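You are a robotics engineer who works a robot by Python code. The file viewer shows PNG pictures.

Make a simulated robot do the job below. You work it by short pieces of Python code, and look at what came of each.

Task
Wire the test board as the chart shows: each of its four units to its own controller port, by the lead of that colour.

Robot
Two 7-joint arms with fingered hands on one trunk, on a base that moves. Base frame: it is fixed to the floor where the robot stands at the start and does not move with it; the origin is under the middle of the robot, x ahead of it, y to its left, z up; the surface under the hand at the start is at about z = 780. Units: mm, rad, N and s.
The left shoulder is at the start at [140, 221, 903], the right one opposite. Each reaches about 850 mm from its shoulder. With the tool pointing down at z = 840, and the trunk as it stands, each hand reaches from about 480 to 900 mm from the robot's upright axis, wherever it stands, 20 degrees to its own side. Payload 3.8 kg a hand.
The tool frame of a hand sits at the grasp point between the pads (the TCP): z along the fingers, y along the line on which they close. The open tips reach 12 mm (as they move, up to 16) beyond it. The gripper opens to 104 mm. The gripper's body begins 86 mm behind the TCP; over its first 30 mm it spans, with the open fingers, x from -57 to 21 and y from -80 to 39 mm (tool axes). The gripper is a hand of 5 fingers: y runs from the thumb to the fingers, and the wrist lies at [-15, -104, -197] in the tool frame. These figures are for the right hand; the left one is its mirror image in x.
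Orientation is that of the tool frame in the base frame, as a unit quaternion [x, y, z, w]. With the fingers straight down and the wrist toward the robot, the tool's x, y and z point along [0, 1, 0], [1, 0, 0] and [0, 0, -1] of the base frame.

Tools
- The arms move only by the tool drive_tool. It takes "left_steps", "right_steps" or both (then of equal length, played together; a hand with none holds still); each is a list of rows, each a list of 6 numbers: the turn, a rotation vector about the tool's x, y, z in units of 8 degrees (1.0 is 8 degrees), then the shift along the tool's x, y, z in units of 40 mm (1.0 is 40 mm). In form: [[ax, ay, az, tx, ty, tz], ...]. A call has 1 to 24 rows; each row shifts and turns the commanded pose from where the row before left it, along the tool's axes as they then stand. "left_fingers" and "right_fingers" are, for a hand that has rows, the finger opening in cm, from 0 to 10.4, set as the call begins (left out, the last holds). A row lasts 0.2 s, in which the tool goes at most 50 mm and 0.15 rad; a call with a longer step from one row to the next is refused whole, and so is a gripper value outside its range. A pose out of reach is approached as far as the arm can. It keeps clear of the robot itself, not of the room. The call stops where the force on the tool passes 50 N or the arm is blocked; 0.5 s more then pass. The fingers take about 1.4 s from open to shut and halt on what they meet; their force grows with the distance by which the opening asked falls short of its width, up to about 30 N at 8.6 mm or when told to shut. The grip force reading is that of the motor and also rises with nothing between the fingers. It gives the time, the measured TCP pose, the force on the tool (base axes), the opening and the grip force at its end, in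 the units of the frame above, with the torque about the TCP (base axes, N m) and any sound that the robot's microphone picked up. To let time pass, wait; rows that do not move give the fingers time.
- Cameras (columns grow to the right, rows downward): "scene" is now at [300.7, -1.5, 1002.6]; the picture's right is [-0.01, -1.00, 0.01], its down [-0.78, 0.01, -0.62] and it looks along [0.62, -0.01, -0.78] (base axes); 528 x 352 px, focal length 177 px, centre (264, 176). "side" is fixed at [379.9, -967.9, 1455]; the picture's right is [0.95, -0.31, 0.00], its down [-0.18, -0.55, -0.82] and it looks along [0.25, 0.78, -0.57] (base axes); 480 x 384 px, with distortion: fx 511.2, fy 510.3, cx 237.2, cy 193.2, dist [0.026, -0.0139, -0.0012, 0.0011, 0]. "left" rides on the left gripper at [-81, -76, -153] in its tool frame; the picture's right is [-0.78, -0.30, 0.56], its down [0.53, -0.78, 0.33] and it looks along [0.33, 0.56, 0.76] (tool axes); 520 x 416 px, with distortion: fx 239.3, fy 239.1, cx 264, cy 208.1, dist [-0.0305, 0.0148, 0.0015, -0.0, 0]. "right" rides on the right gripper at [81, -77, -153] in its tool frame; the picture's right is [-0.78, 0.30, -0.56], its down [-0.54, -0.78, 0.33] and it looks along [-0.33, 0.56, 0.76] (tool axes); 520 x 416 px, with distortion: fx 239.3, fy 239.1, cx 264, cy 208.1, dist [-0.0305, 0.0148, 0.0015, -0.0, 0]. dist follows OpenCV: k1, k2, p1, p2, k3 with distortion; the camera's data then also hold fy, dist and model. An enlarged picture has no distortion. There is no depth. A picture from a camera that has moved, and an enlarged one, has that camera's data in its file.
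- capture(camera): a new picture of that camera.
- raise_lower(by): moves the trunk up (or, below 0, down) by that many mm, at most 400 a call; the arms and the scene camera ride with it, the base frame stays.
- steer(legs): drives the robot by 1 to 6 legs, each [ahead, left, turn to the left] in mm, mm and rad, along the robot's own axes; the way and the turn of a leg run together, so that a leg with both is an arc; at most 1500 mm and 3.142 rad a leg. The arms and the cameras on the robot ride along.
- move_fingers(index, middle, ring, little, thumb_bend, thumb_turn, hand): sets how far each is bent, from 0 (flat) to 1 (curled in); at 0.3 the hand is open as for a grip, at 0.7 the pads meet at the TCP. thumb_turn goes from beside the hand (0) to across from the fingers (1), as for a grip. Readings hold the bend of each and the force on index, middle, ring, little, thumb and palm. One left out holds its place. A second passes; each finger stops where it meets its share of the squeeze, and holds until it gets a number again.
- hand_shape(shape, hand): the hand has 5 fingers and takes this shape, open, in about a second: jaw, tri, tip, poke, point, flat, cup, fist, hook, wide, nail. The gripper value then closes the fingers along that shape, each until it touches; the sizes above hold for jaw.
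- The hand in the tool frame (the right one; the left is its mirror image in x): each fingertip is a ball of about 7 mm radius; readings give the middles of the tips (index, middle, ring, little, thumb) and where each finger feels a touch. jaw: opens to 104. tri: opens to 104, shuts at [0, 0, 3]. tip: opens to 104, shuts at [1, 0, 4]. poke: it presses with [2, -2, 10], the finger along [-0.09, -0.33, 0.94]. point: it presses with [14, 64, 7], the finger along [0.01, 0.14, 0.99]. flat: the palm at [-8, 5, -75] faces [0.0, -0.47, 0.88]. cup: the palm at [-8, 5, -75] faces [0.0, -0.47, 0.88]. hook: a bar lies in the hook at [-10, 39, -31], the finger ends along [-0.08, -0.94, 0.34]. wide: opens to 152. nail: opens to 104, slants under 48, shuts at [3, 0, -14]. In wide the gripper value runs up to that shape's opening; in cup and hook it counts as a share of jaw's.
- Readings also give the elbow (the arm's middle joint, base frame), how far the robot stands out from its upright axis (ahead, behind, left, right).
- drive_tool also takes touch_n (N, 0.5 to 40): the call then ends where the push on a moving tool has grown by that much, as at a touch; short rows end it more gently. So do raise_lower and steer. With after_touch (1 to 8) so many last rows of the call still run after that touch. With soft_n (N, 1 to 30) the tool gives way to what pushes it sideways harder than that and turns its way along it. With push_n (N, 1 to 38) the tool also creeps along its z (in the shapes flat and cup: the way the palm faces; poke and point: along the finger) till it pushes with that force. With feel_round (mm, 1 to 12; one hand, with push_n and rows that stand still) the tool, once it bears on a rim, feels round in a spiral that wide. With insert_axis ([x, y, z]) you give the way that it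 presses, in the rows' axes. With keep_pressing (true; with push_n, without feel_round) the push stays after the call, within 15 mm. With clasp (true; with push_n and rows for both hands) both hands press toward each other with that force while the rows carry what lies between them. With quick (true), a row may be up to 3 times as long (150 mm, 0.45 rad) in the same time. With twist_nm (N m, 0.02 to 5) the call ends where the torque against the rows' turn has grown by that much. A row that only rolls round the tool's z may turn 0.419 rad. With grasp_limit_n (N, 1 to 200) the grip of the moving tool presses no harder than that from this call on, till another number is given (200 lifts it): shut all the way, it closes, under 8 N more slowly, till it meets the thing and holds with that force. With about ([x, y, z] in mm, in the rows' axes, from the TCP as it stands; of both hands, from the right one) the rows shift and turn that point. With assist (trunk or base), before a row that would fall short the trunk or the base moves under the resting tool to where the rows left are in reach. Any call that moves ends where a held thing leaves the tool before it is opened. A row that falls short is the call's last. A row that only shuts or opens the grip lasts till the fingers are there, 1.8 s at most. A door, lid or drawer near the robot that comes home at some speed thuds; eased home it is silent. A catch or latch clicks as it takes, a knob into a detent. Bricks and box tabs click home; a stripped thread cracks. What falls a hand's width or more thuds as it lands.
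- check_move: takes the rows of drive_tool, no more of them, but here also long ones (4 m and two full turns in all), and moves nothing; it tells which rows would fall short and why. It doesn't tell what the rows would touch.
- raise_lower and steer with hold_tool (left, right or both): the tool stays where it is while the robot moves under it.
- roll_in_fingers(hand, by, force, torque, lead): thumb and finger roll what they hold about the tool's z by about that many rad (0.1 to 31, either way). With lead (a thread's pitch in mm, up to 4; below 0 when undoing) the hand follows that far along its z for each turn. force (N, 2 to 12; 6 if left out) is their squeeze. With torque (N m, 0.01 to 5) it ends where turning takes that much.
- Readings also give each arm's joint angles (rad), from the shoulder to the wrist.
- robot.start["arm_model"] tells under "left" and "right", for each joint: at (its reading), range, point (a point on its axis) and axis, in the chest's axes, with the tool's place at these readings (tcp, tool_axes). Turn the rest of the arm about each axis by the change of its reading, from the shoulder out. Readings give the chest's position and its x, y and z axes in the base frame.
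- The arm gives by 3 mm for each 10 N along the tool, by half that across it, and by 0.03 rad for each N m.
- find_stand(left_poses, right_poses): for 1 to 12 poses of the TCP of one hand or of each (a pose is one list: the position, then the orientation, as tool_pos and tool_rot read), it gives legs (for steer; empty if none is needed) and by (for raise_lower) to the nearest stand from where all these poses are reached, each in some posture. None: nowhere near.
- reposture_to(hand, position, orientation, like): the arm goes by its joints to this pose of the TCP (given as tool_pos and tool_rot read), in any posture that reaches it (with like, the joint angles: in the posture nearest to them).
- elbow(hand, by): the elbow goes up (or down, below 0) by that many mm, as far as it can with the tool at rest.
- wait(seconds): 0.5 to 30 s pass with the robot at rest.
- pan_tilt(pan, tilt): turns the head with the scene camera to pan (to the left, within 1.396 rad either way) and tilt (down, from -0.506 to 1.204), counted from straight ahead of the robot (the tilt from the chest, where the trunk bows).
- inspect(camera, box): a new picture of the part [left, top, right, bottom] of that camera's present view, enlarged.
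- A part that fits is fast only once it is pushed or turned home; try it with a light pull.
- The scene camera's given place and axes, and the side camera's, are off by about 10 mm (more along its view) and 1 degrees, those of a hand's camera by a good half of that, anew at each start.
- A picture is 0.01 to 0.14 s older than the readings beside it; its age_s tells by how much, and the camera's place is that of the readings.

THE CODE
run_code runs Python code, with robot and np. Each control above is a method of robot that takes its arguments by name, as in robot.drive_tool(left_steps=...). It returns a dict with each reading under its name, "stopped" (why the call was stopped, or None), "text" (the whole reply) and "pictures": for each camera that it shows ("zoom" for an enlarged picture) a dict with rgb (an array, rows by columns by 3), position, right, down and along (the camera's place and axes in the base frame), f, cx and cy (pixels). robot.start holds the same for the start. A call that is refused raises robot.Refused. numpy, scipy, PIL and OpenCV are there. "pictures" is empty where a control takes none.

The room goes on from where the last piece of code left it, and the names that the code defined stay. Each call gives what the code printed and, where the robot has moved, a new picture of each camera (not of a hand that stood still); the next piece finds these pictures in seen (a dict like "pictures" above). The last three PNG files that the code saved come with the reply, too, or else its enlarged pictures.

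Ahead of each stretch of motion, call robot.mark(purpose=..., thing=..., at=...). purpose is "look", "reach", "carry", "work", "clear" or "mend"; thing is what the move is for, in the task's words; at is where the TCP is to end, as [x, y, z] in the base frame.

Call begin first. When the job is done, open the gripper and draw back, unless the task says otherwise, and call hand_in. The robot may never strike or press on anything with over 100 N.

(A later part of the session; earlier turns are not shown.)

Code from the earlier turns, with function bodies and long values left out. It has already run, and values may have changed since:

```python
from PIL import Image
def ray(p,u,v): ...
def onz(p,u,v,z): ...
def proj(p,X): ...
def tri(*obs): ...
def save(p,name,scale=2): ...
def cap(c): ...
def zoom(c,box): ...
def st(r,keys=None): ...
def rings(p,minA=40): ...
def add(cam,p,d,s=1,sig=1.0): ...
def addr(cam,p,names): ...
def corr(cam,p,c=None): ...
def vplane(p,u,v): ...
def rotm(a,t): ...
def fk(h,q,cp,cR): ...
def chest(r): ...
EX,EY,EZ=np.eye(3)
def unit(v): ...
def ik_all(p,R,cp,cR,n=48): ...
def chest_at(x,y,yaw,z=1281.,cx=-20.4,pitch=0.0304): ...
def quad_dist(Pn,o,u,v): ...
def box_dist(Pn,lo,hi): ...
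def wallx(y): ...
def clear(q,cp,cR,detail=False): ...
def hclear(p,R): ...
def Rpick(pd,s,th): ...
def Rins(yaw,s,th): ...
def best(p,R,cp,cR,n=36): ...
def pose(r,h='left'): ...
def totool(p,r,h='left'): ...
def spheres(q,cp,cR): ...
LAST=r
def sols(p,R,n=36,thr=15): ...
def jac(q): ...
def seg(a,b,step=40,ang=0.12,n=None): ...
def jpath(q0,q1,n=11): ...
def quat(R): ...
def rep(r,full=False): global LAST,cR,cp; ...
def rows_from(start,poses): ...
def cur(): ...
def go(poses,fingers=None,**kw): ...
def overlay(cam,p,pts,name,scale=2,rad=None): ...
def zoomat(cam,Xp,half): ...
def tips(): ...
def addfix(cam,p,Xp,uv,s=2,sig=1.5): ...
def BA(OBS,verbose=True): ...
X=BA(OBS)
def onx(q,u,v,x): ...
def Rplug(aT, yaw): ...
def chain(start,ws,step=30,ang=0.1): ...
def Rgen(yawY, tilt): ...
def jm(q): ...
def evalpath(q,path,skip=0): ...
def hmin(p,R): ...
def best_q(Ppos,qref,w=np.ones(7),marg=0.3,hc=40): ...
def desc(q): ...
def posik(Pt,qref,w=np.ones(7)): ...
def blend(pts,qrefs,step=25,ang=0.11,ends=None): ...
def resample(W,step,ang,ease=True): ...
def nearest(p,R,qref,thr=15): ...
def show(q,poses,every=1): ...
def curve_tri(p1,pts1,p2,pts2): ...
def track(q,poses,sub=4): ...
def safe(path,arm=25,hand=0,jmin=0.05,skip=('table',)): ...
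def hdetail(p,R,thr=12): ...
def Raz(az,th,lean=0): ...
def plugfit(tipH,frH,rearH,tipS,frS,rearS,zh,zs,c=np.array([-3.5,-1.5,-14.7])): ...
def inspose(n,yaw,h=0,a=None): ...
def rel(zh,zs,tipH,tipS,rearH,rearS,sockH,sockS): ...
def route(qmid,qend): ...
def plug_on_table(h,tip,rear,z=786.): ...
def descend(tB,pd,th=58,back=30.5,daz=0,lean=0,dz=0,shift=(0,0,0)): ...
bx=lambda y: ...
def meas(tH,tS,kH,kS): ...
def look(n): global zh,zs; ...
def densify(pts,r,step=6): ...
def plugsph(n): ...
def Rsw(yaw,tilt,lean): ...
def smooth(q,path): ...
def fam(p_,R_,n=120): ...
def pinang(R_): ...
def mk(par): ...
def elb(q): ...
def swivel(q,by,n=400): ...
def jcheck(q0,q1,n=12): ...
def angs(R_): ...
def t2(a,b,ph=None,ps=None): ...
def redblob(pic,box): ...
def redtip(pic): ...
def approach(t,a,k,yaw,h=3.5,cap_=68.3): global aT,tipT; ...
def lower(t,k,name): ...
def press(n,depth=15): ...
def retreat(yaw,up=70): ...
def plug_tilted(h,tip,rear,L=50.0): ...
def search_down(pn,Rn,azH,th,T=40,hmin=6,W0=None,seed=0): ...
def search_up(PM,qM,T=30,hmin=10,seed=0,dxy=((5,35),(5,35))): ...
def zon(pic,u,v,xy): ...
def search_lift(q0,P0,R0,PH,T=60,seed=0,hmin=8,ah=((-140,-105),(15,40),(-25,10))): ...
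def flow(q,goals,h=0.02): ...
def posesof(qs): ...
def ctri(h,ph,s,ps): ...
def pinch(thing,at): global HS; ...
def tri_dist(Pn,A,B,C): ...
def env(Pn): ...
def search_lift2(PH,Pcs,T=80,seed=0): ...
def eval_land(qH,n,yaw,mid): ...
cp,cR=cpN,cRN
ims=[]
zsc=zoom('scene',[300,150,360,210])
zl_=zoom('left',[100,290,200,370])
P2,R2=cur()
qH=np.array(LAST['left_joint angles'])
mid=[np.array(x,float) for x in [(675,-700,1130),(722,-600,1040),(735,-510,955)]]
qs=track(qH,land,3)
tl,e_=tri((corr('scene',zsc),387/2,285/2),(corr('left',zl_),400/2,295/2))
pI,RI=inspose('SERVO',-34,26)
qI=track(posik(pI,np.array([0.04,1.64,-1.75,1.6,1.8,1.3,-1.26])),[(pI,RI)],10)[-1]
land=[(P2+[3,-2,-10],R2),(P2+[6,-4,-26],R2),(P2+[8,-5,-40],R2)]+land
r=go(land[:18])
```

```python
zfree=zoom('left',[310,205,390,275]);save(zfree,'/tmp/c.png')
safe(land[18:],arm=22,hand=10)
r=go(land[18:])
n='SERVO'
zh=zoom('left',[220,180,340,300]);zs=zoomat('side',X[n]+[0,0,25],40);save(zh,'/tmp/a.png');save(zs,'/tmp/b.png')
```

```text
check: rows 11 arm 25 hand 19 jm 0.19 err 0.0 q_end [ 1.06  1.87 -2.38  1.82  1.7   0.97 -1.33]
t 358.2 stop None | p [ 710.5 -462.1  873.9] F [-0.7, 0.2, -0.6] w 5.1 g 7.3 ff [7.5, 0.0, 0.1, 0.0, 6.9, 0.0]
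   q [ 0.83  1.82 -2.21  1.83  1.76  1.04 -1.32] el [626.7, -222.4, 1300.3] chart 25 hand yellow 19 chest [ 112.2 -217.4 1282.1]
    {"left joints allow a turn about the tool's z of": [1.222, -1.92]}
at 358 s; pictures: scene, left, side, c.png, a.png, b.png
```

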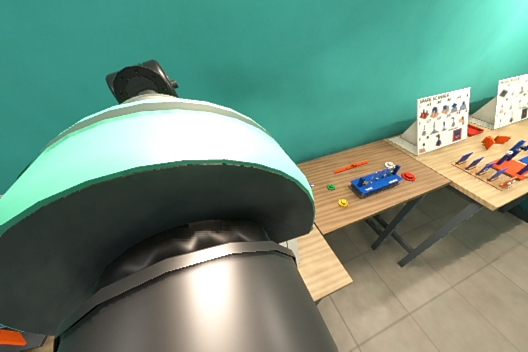

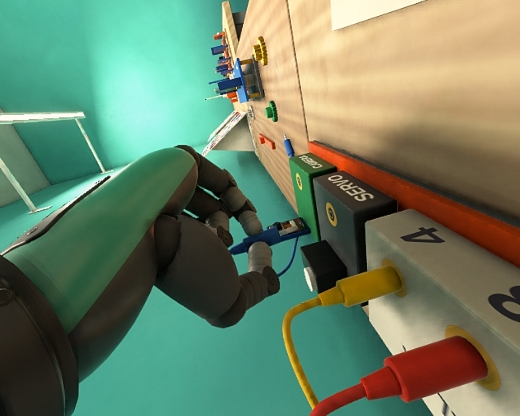

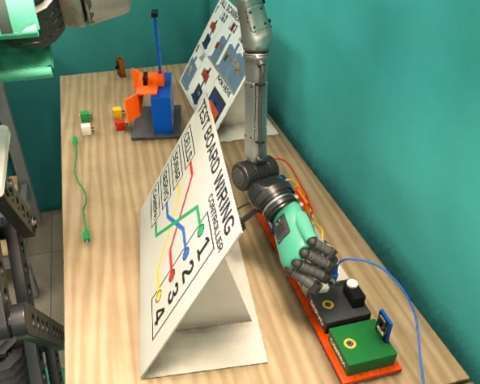

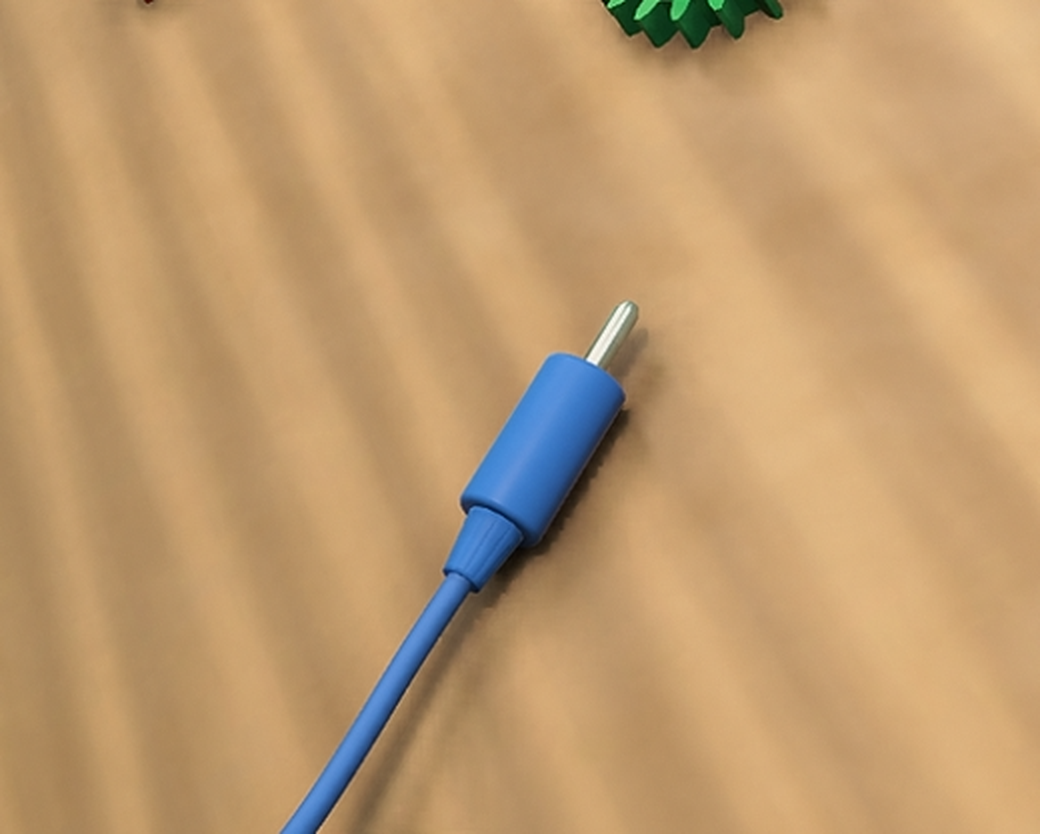

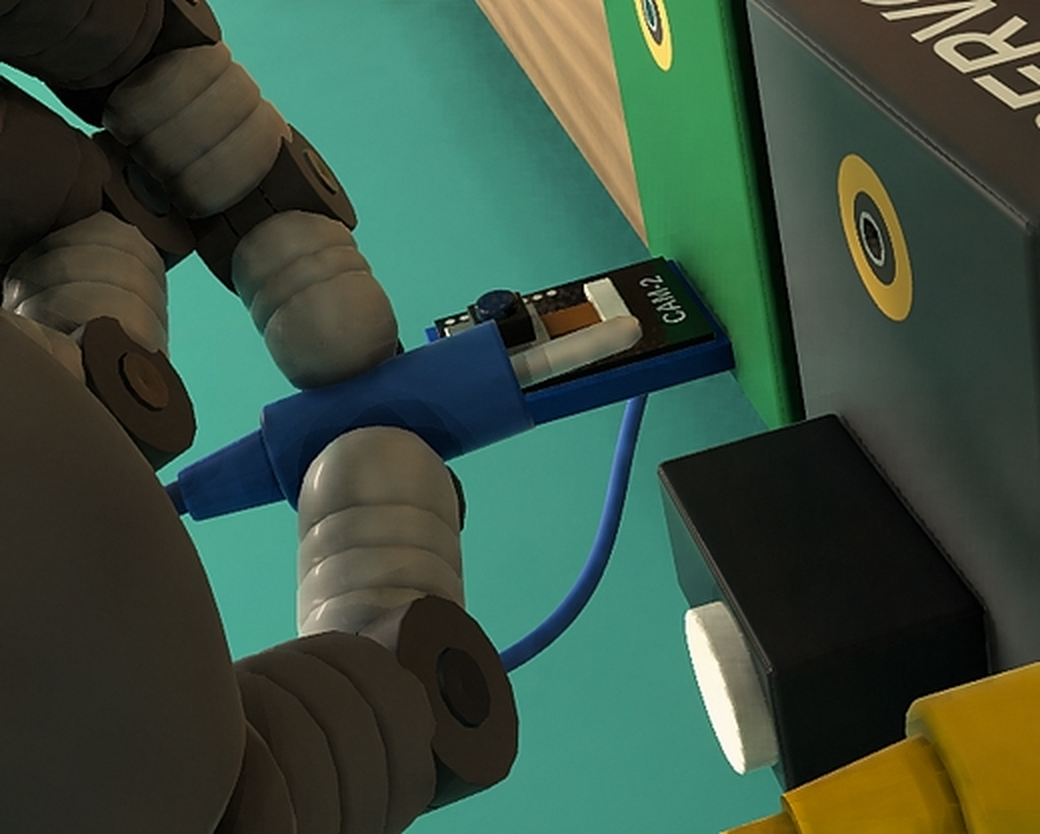

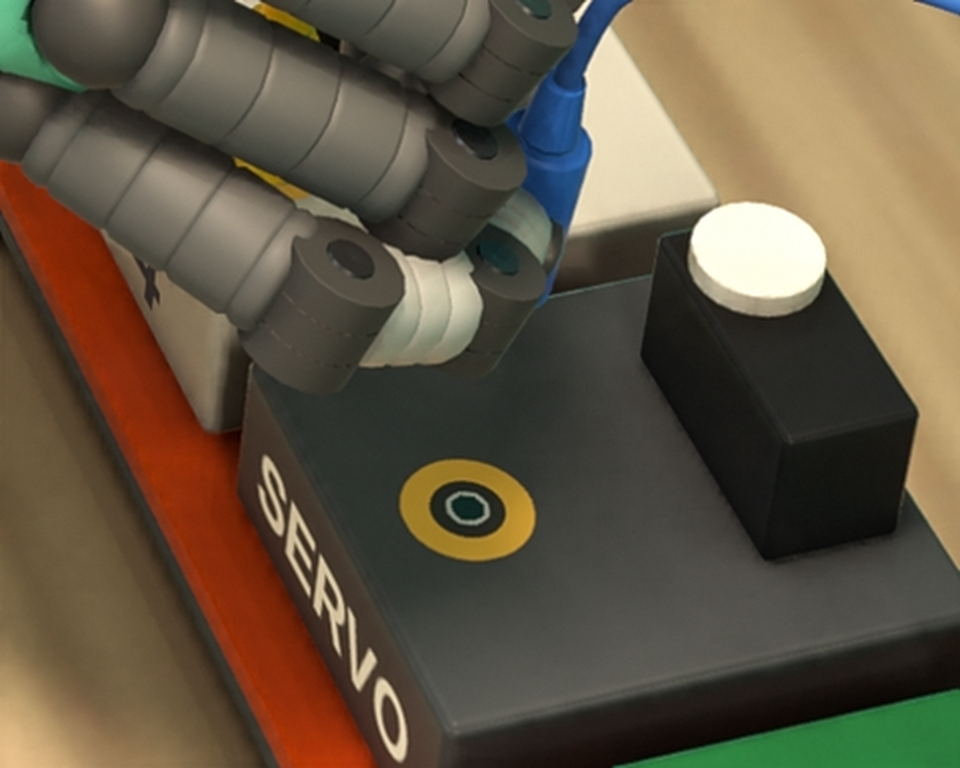

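```python
tF,pdF=plug_on_table(corr('left',zfree),(630,303),(460,583));plug_tilted(corr('left',zfree),(630,303),(460,583))
h=corr('left',zh);s=corr('side',zs);f=lambda a,b:tri((h,a[0]/2-.25,a[1]/2-.25),(s,b[0]/2-.25,b[1]/2-.25))
p,R=cur()
b,e2=f((187,495),(564,84));k,e3=f((872,238),(467,509));sh_,e4=f((279,456),(553,146))
print('rear',b,e2,R.T@(b-p),'shoulder',R.T@(sh_-p),e4,'sock',k,e3)
o,dd=ray(h,641/2-.25,326/2-.25)
for s_ in np.arange(180,200,2.):
    t=o+s_*dd;print(s_,'tipT',R.T@(t-p),'len',np.linalg.norm(t-b).round(1),'aT',R.T@unit(t-b),'side px',(2*proj(s,t)).round(),'tip-sock',t-k)
print(tips())
```

```text
tip [ 672.71 -728.31  786.  ] len 50.1 az -144.0
tilt 0.0 err 0.1 tip [ 672.71 -728.31  786.  ] rear [ 713.21 -698.87  786.  ] az -144.0
rear [ 705.22 -455.73  896.18] [0.3, 0.3] [ 15.64  -1.35 -17.84] shoulder [  6.73  -0.59 -13.11] [0.3, 0.3] sock [ 699.08 -457.03  820.42] [0.2, 0.2]
180.0 tipT [-27.68   1.52   8.72] len 50.9 aT [-0.85  0.06  0.52] side px [534. 389.] tip-sock [ 4.98 -4.08 25.16]
182.0 tipT [-27.15   2.4   10.44] len 51.4 aT [-0.83  0.07  0.55] side px [546. 398.] tip-sock [ 5.93 -5.8  24.83]
184.0 tipT [-26.61   3.28  12.15] len 52.0 aT [-0.81  0.09  0.58] side px [559. 407.] tip-sock [ 6.89 -7.53 24.5 ]
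186.0 tipT [-26.08   4.16  13.87] len 52.7 aT [-0.79  0.1   0.6 ] side px [571. 417.] tip-sock [ 7.84 -9.25 24.16]
188.0 tipT [-25.55   5.04  15.58] len 53.4 aT [-0.77  0.12  0.63] side px [583. 426.] tip-sock [  8.8  -10.98  23.83]
190.0 tipT [-25.01   5.93  17.29] len 54.2 aT [-0.75  0.13  0.65] side px [595. 435.] tip-sock [  9.75 -12.71  23.5 ]
192.0 tipT [-24.48   6.81  19.01] len 55.1 aT [-0.73  0.15  0.67] side px [608. 444.] tip-sock [ 10.71 -14.43  23.17]
194.0 tipT [-23.95   7.69  20.72] len 56.0 aT [-0.71  0.16  0.69] side px [620. 454.] tip-sock [ 11.66 -16.16  22.84]
196.0 tipT [-23.41   8.57  22.44] len 57.0 aT [-0.69  0.17  0.71] side px [633. 463.] tip-sock [ 12.62 -17.88  22.5 ]
198.0 tipT [-22.88   9.46  24.15] len 58.0 aT [-0.66  0.19  0.72] side px [645. 472.] tip-sock [ 13.57 -19.61  22.17]
{'idx': array([ 694.98, -461.36,  877.34]), 'mid': array([ 674.53, -432.07,  910.23]), 'ring': array([ 677.21, -432.34,  927.54]), 'lit': array([ 678.85, -430.68,  940.72]), 'thumb': array([ 706.3 , -442.83,  878.97])}
at 358 s; pictures: none, as the robot has not moved
```

```python
import cv2
zs2=zoomat('side',X[n]+[3,0,55],20);s2=corr('side',zs2)
outs=[]
for s_ in (169,172,175,178):
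    im=np.array(Image.fromarray(zs2['rgb']).resize((960,768),Image.LANCZOS))
    t=o+s_*dd;a=unit(t-b);u=unit(np.cross(a,EX));v=np.cross(a,u)
    for dist,rad in ((0,2.7),(10,4),(10,6),(37,6),(50,1.5)):
        pts=np.array([2*proj(s2,b+a*dist+rad*(np.cos(w)*u+np.sin(w)*v))+0.5 for w in np.linspace(0,2*np.pi,40)])
        cv2.polylines(im,[np.int32(pts*8)],True,(255,0,0),1,cv2.LINE_AA,3)
    outs.append(im[:,280:760]);print(s_,R.T@(t-p),np.linalg.norm(t-b),R.T@a)
Image.fromarray(np.hstack(outs)).save('/tmp/a.png')
```

```text
169 [-30.61  -3.34  -0.7 ] 49.364397284446866 [-0.94 -0.04  0.35]
172 [-29.81  -2.01   1.87] 49.545680674242355 [-0.92 -0.01  0.4 ]
175 [-29.01  -0.69   4.44] 49.906965723146115 [-0.89  0.01  0.45]
178 [-28.21   0.63   7.01] 50.44438503846162 [-0.87  0.04  0.49]
at 358 s; pictures: a.png
```

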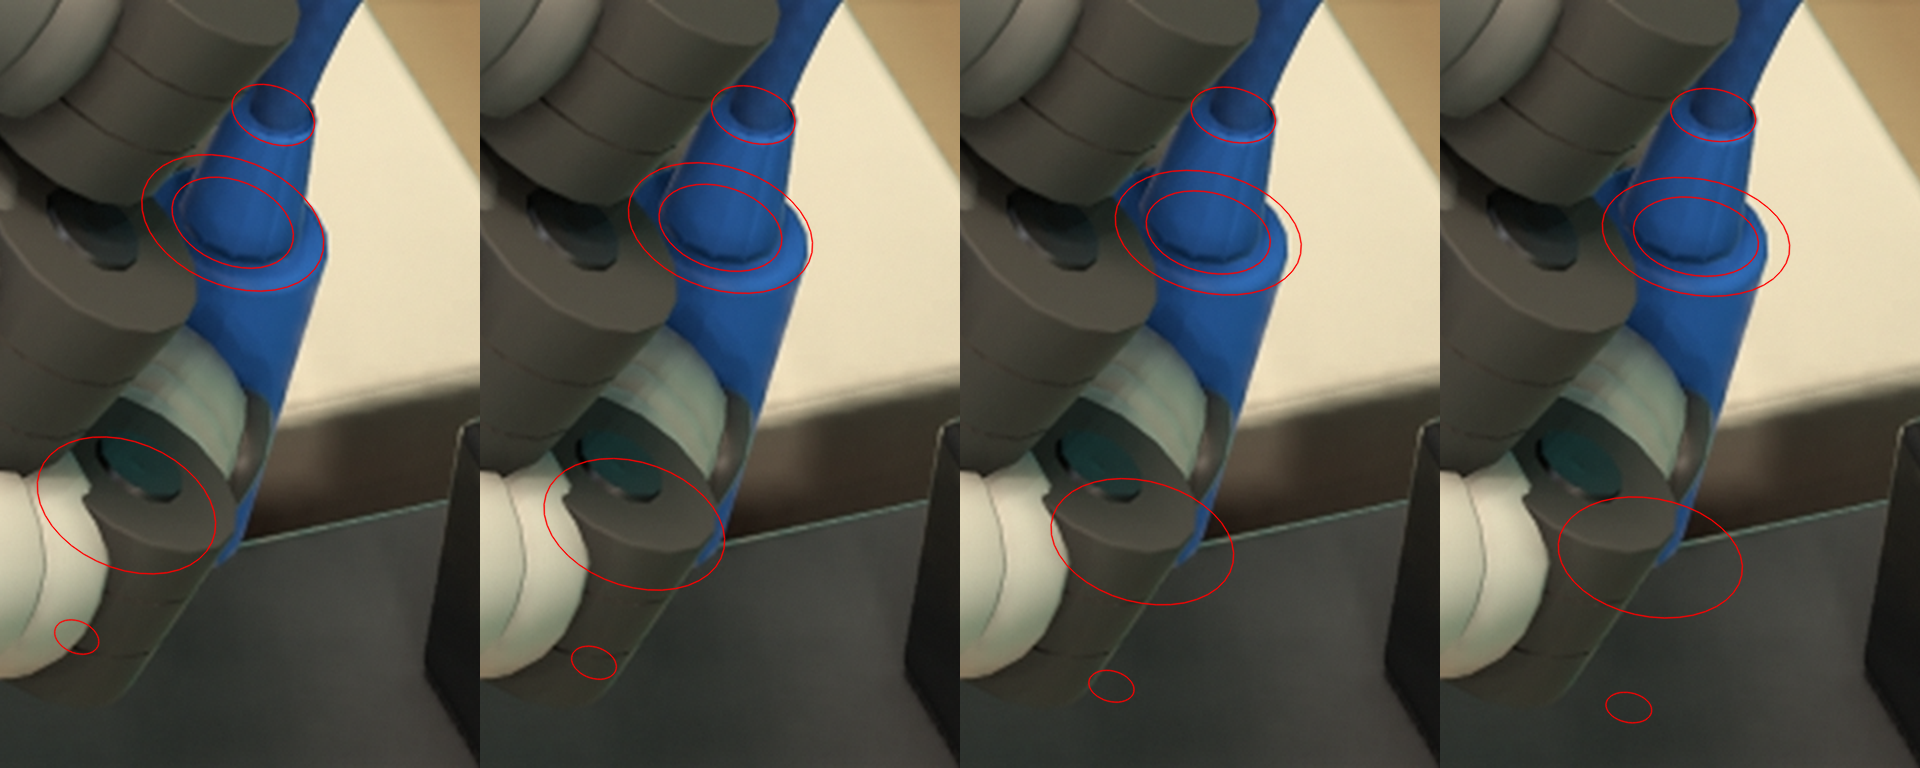

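```python
t=o+172.2*dd;a=unit(t-b);tipT=R.T@(t-p);aT=R.T@a;print(t-k)
for yaw in (-28,-31,-34,-37,-40,-44):
    o_=[]
    for h_ in (3.5,-14):
        p_,R_=inspose(n,yaw,h_);qq=track(LAST['left_joint angles'],seg((p,R),(p_,R_),10))[-1]
        o_.append((int(clear(qq,cp,cR)),{k_:v for k_,v in hclear(p_,R_).items() if v<30}))
    print(yaw,o_)
```

```text
[ 1.26  2.65 26.46]
-28 [(7, {'chart': 26, 'table': 29, 'board': 26, 'parts': 28, 'yellow': 14}), (12, {'table': 11, 'board': 8, 'parts': 27, 'yellow': 10})]
-31 [(13, {'table': 29, 'board': 26, 'parts': 27, 'yellow': 11}), (17, {'table': 11, 'board': 8, 'parts': 26, 'yellow': 7})]
-34 [(18, {'table': 29, 'board': 26, 'parts': 25, 'yellow': 8}), (22, {'table': 11, 'board': 8, 'parts': 24, 'yellow': 5})]
-37 [(24, {'table': 29, 'board': 26, 'parts': 23, 'yellow': 6}), (27, {'table': 11, 'board': 8, 'parts': 22, 'yellow': 2, 'red': 29})]
-40 [(31, {'table': 29, 'board': 26, 'parts': 22, 'yellow': 3}), (32, {'table': 11, 'board': 9, 'parts': 20, 'yellow': 0, 'red': 23})]
-44 [(39, {'board': 26, 'parts': 19, 'yellow': 0, 'red': 26}), (39, {'table': 13, 'board': 9, 'parts': 18, 'yellow': -3, 'red': 16})]
at 358 s; pictures: none, as the robot has not moved
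```

```python
yaw=-34
path=approach(t,a,k,yaw);print(len(path))
r=go(path);look(n)
save(zoom('side',[200,130,300,230]),'/tmp/c.png')
```

```text
deep {'table': 10, 'board': 7, 'parts': 24, 'yellow': 5, 'red': 33}
arm 21 [ 0.82  1.58 -2.34  1.68  1.91  1.26 -1.41]
4
t 359.6 stop None | p [ 706.  -465.1  851.6] F [0.6, -0.7, -0.6] w 5.1 g 8.0 ff [7.6, 0.0, 0.0, 0.0, 6.8, 0.0]
   q [ 0.79  1.65 -2.27  1.74  1.88  1.22 -1.43] el [624.4, -255.6, 1272.8] chart 18 hand yellow 10 chest [ 112.9 -217.  1286. ]
    {"left joints allow a turn about the tool's z of": [1.047, -4.189]}
at 360 s; pictures: scene, left, side, a.png, b.png, c.png
```

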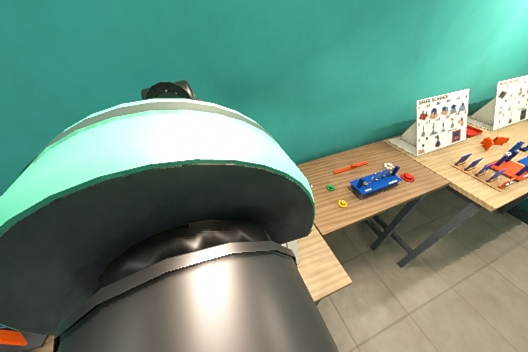

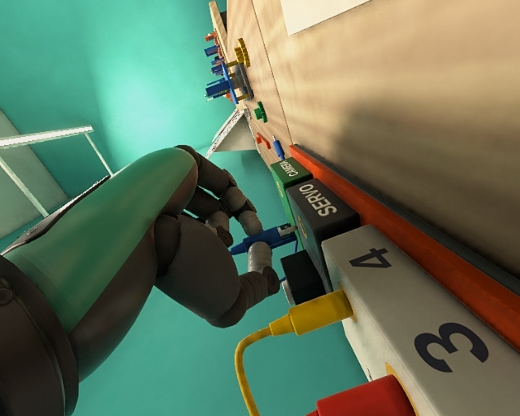

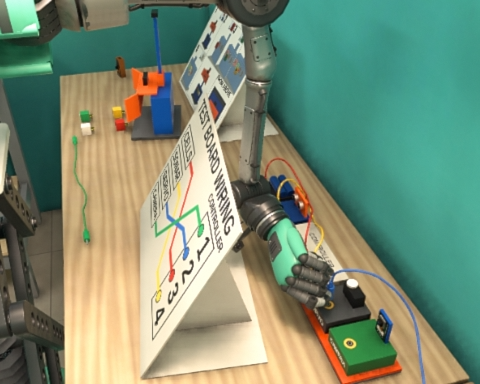

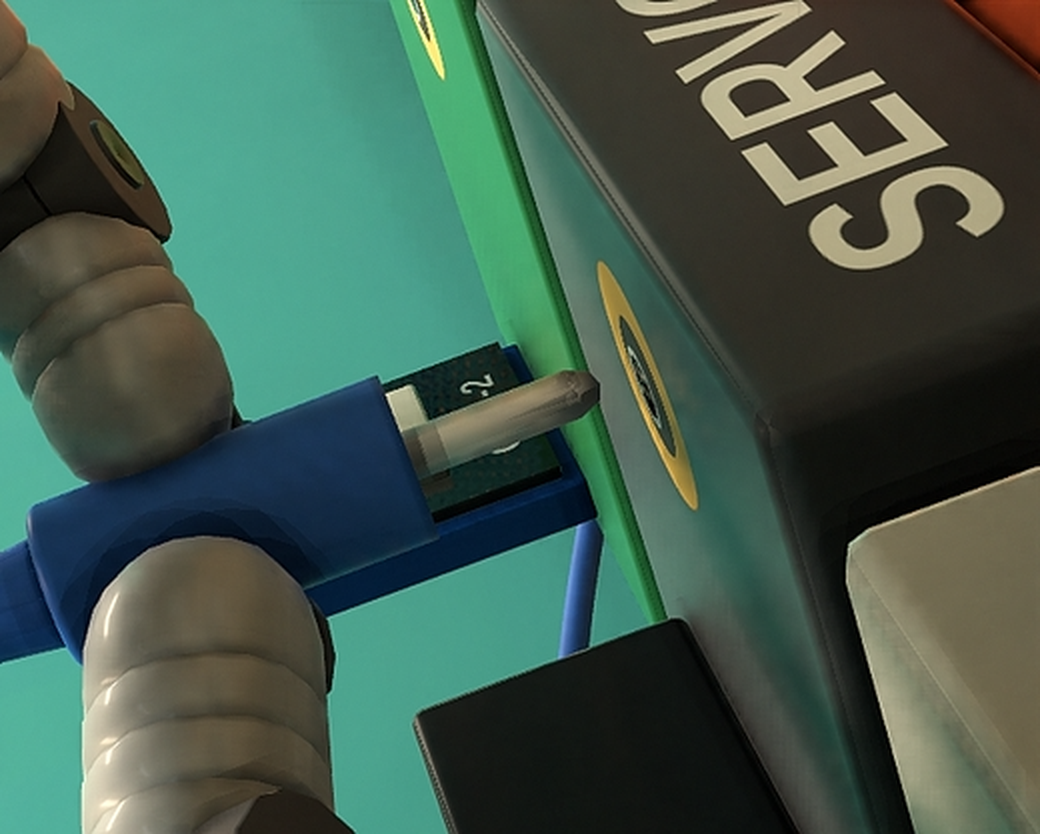

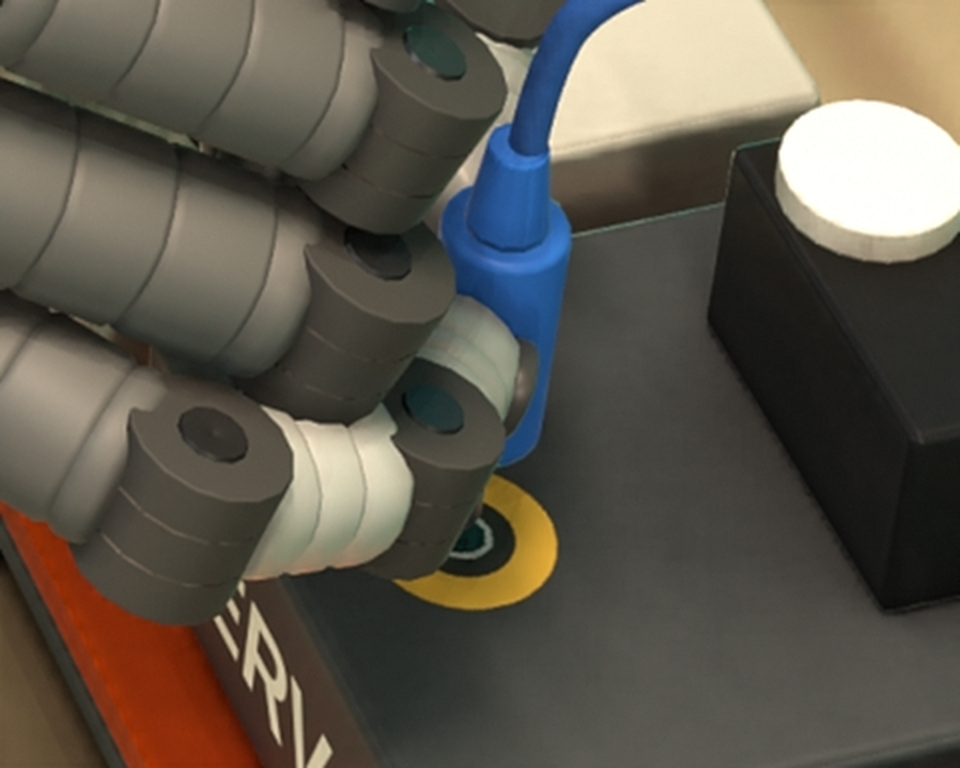

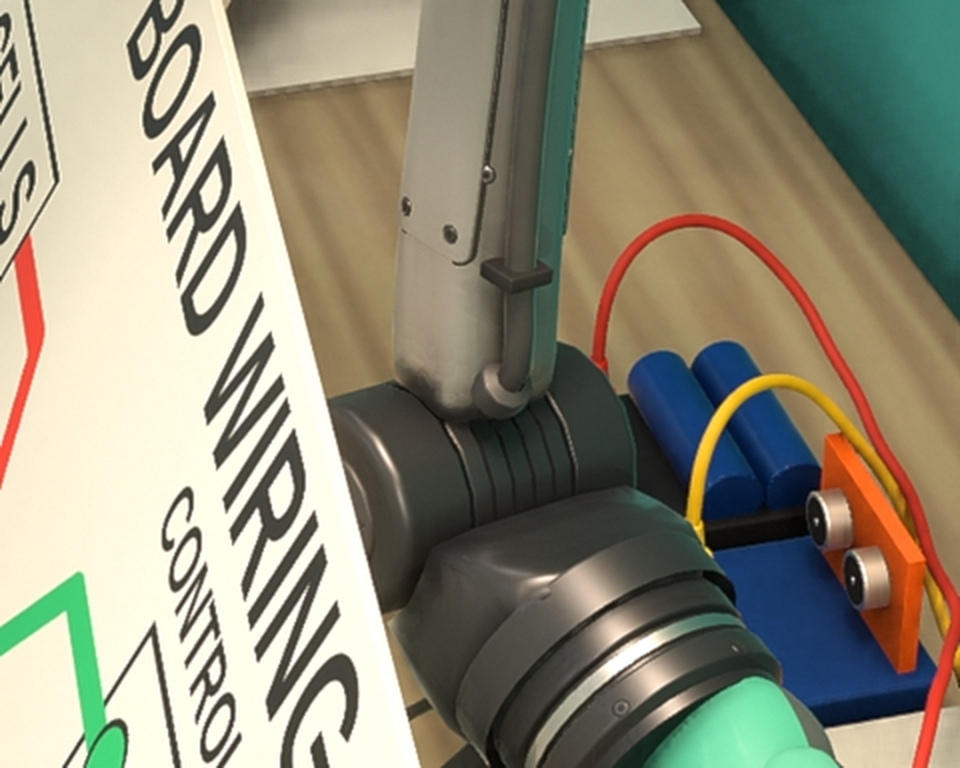

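```python
h=corr('left',zh);s=corr('side',zs);p,R=cur()
k,e3=tri((h,647/2-.25,386/2-.25),(s,471/2-.25,540/2-.25));print('sock',k,e3)
o,dd=ray(h,600/2-.25,389/2-.25);t0=p+R@tipT;t=o+((t0-o)@dd)*dd;print('tip',t0,t,'tip-sock',t-k,'px',2*proj(s,t),'rear px',2*proj(s,t-49.6*R@aT))
im=np.array(Image.fromarray(zs['rgb']).resize((960,768),Image.LANCZOS));a=R@aT;b=t-49.6*a;u=unit(np.cross(a,EX));v=np.cross(a,u)
for dist,rad in ((0,2.7),(10,4),(10,5.8),(37,5.8),(48,1.9)):
    pts=np.array([2*proj(s,b+a*dist+rad*(np.cos(w)*u+np.sin(w)*v))+0.5 for w in np.linspace(0,2*np.pi,40)]);cv2.polylines(im,[np.int32(pts*8)],True,(255,0,0),1,cv2.LINE_AA,3)
Image.fromarray(im[80:640,330:630]).resize((600,1120),Image.LANCZOS).save('/tmp/a.png')
```

```text
sock [ 701.4  -456.05  819.43] [1.3, 1.3]
tip [ 698.43 -458.15  823.53] [ 701.67 -456.29  823.29] tip-sock [ 0.27 -0.24  3.87] px [485.84 501.07] rear px [542.03 125.56]
at 360 s; pictures: a.png
```

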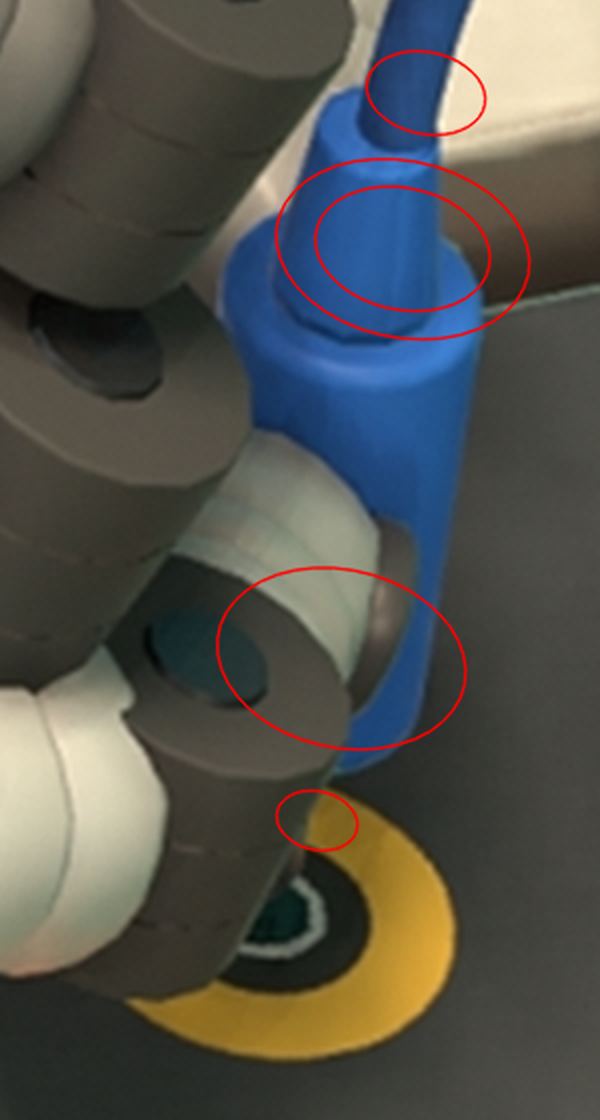

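```python
rr=robot.capture(camera='left');print({k_:v for k_,v in rr.items() if k_ in('left_tool_pos','left_tool_rot','time_s','chest position')},list(rr.keys()))
old=zh['position'];look(n);print(old,zh['position'],zh.get('age_s'))
```

```text
{} ['stopped', 'text', 'taken', 'pictures']
[ 608.1 -302.4  837.8] [ 608.1 -302.4  837.8] 0.117
at 360 s; pictures: a.png, b.png
```

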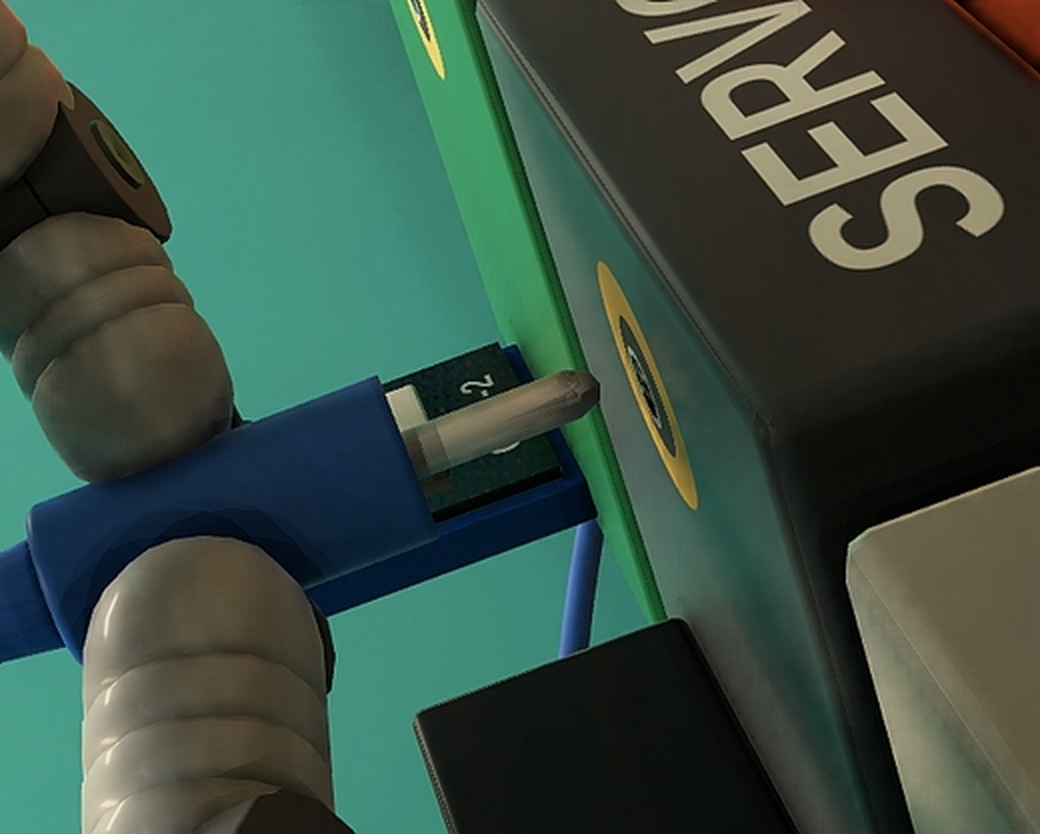

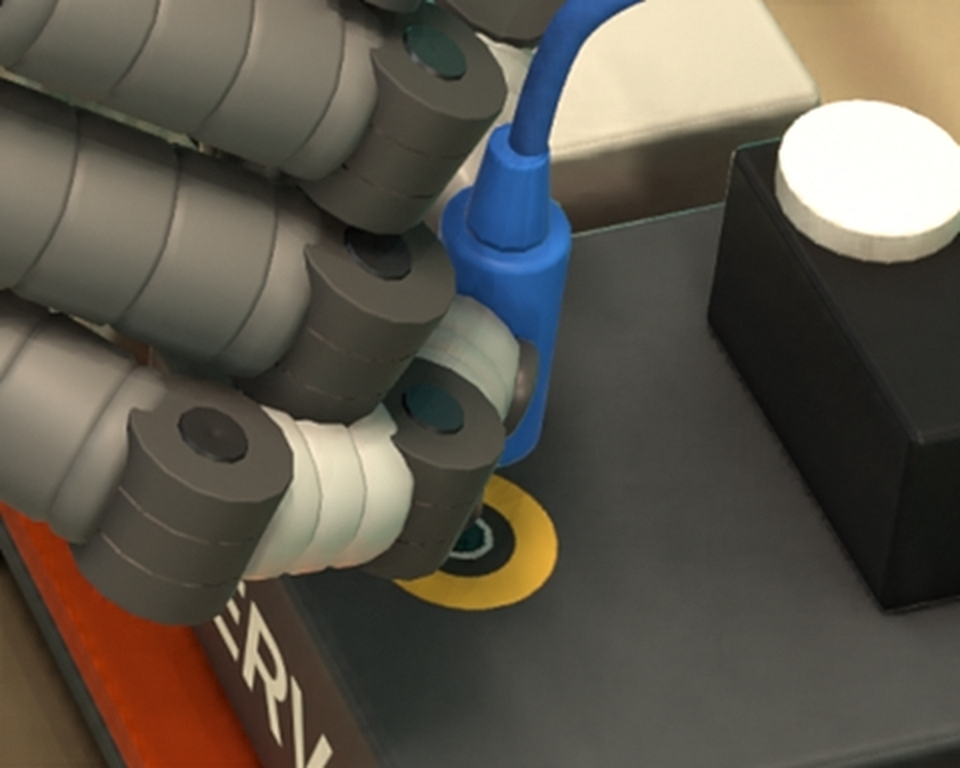

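```python
t,k=meas((600,389),(465,513),(647,386),(471,540))
t2_,k2_=meas((600,389),(467,517),(647,386),(471,540))
```

```text
[ 700.4  -455.67  822.75] [ 701.4  -456.05  819.43] tip-sock [-1.    0.37  3.33] [1.0, 1.0] [1.3, 1.3]
[ 700.51 -456.02  822.65] [ 701.4  -456.05  819.43] tip-sock [-0.89  0.02  3.23] [1.1, 1.1] [1.3, 1.3]
at 360 s; pictures: none, as the robot has not moved
```

```python
r=lower(t2_,k2_,"blue lead's first plug into SERVO");look(n)
```

```text
t 361.6 stop stopped in row 8 (left hand): the force on the tool changed by as much as was asked; the commanded pose now lies on the row's line, as far along as the tool got | p [ 707.4 -465.   844.5] F [-0.3, 0.9, 0.4] w 5.0 g 13.1 ff [11.9, 0.0, 0.0, 0.0, 10.9, 0.0]
   q [ 0.78  1.61 -2.28  1.7   1.9   1.24 -1.42] el [623.5, -264.8, 1265.8] chart 22 hand yellow 7 chest [ 112.9 -216.9 1286. ]
    {"left joints allow a turn about the tool's z of": [0.873, -4.189], 'stopped in row 8 (left hand)': "the force on the tool changed by as much as was asked; the commanded pose now lies on the row's line, as far along as the tool got"}
at 362 s; pictures: scene, left, side, a.png, b.png
```

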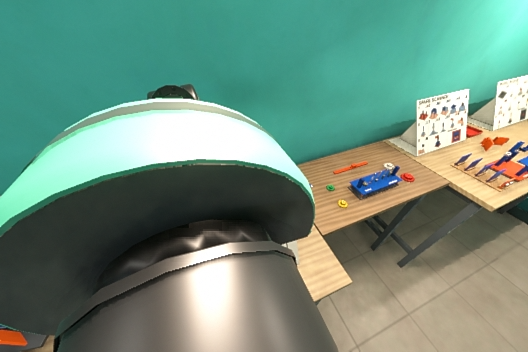

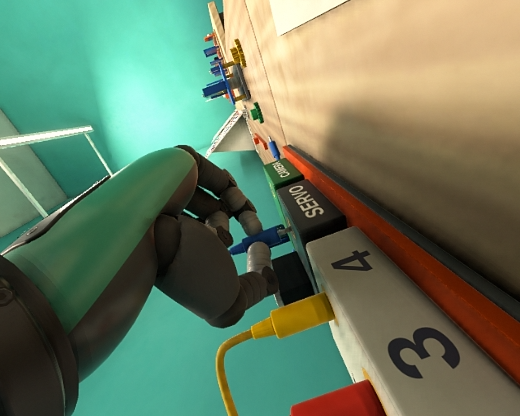

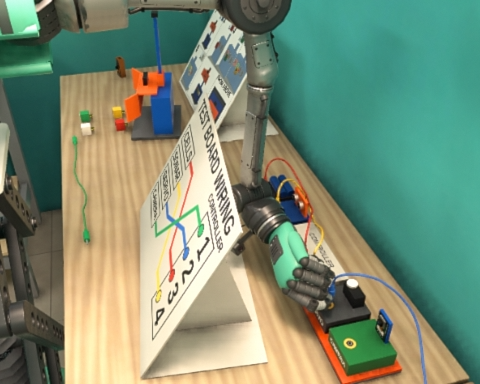

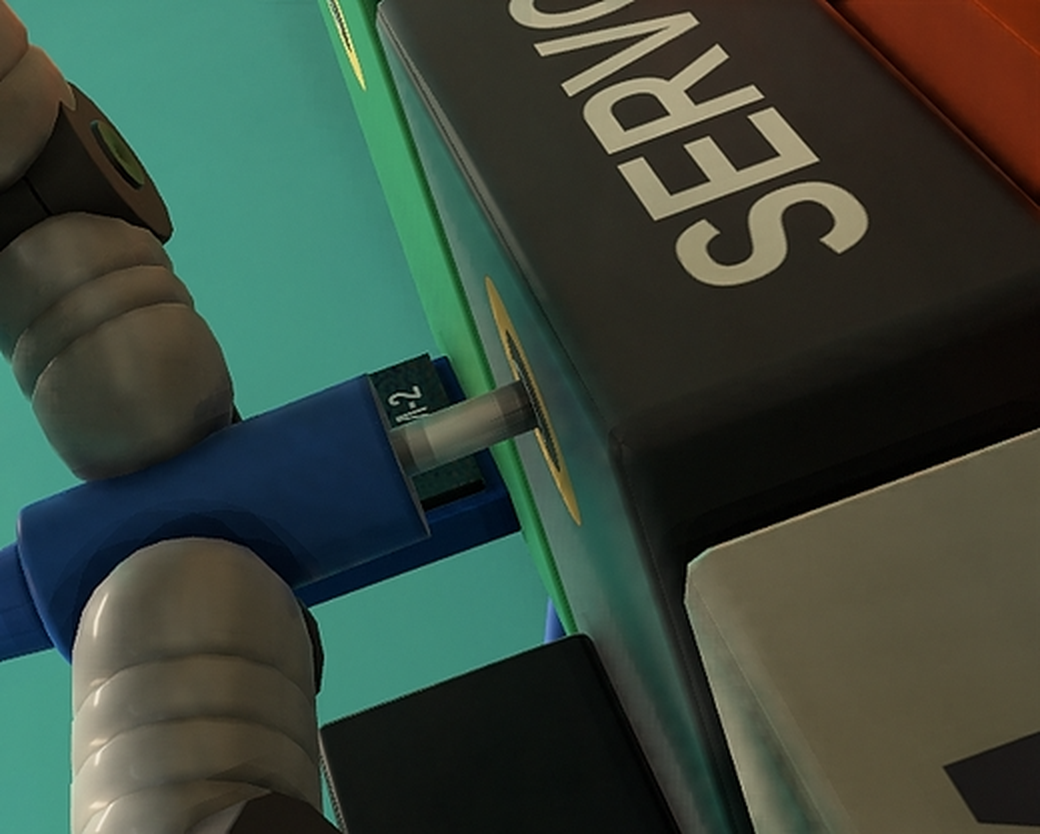

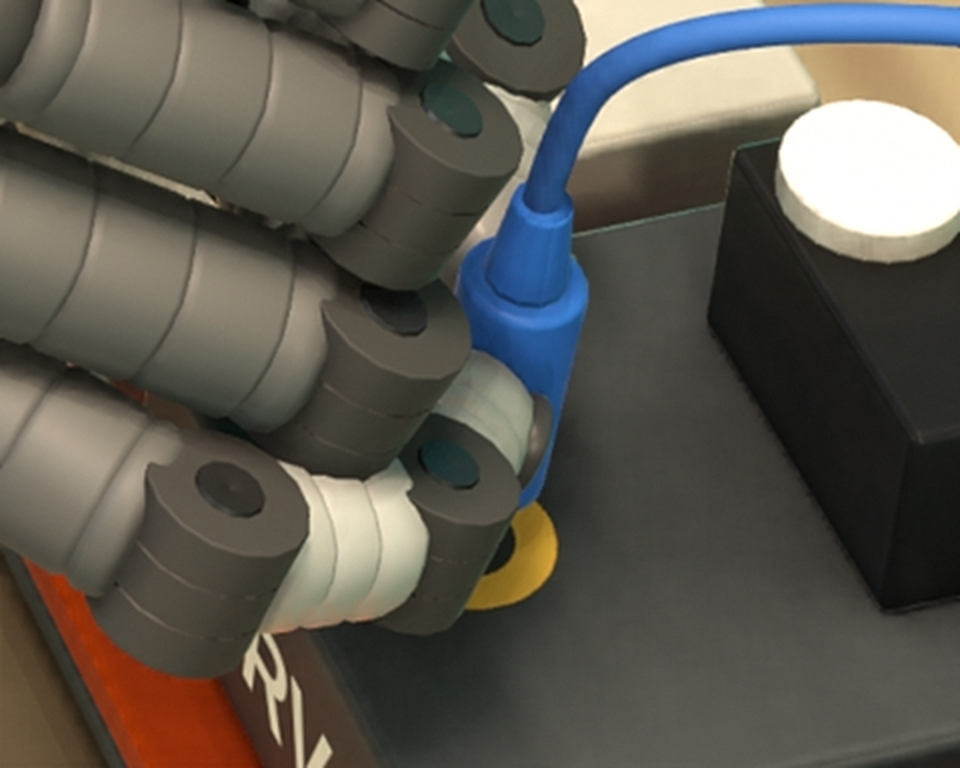

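```python
r=press(n)
```

```text
t 363.2 stop None | p [ 708.  -465.   830.8] F [0.3, 1.6, 11.4] w 5.1 g 16.8 ff [16.4, 0.1, 0.1, 0.1, 17.5, 0.0]
   q [ 0.76  1.55 -2.29  1.65  1.93  1.28 -1.4 ] el [626.1, -277.5, 1251.2] chart 21 hand yellow 4 chest [ 112.2 -215.6 1285.6]
    {"left joints allow a turn about the tool's z of": [1.047, -4.189], 'heard': 'snap'}
t 364.6 stop None | p [ 708.7 -465.5  833.5] F [-1.4, 2.2, -3.3] w 4.1 g 16.9 ff [15.9, 0.1, 0.0, 0.1, 15.6, 0.0]
   q [ 0.76  1.57 -2.28  1.67  1.92  1.26 -1.41] el [625.5, -272.8, 1254.6] chart 23 hand yellow 4 chest [ 113.3 -216.3 1284.4]
    {"left joints allow a turn about the tool's z of": [1.047, -4.189]}
at 365 s; pictures: scene, left, side, a.png, b.png
```

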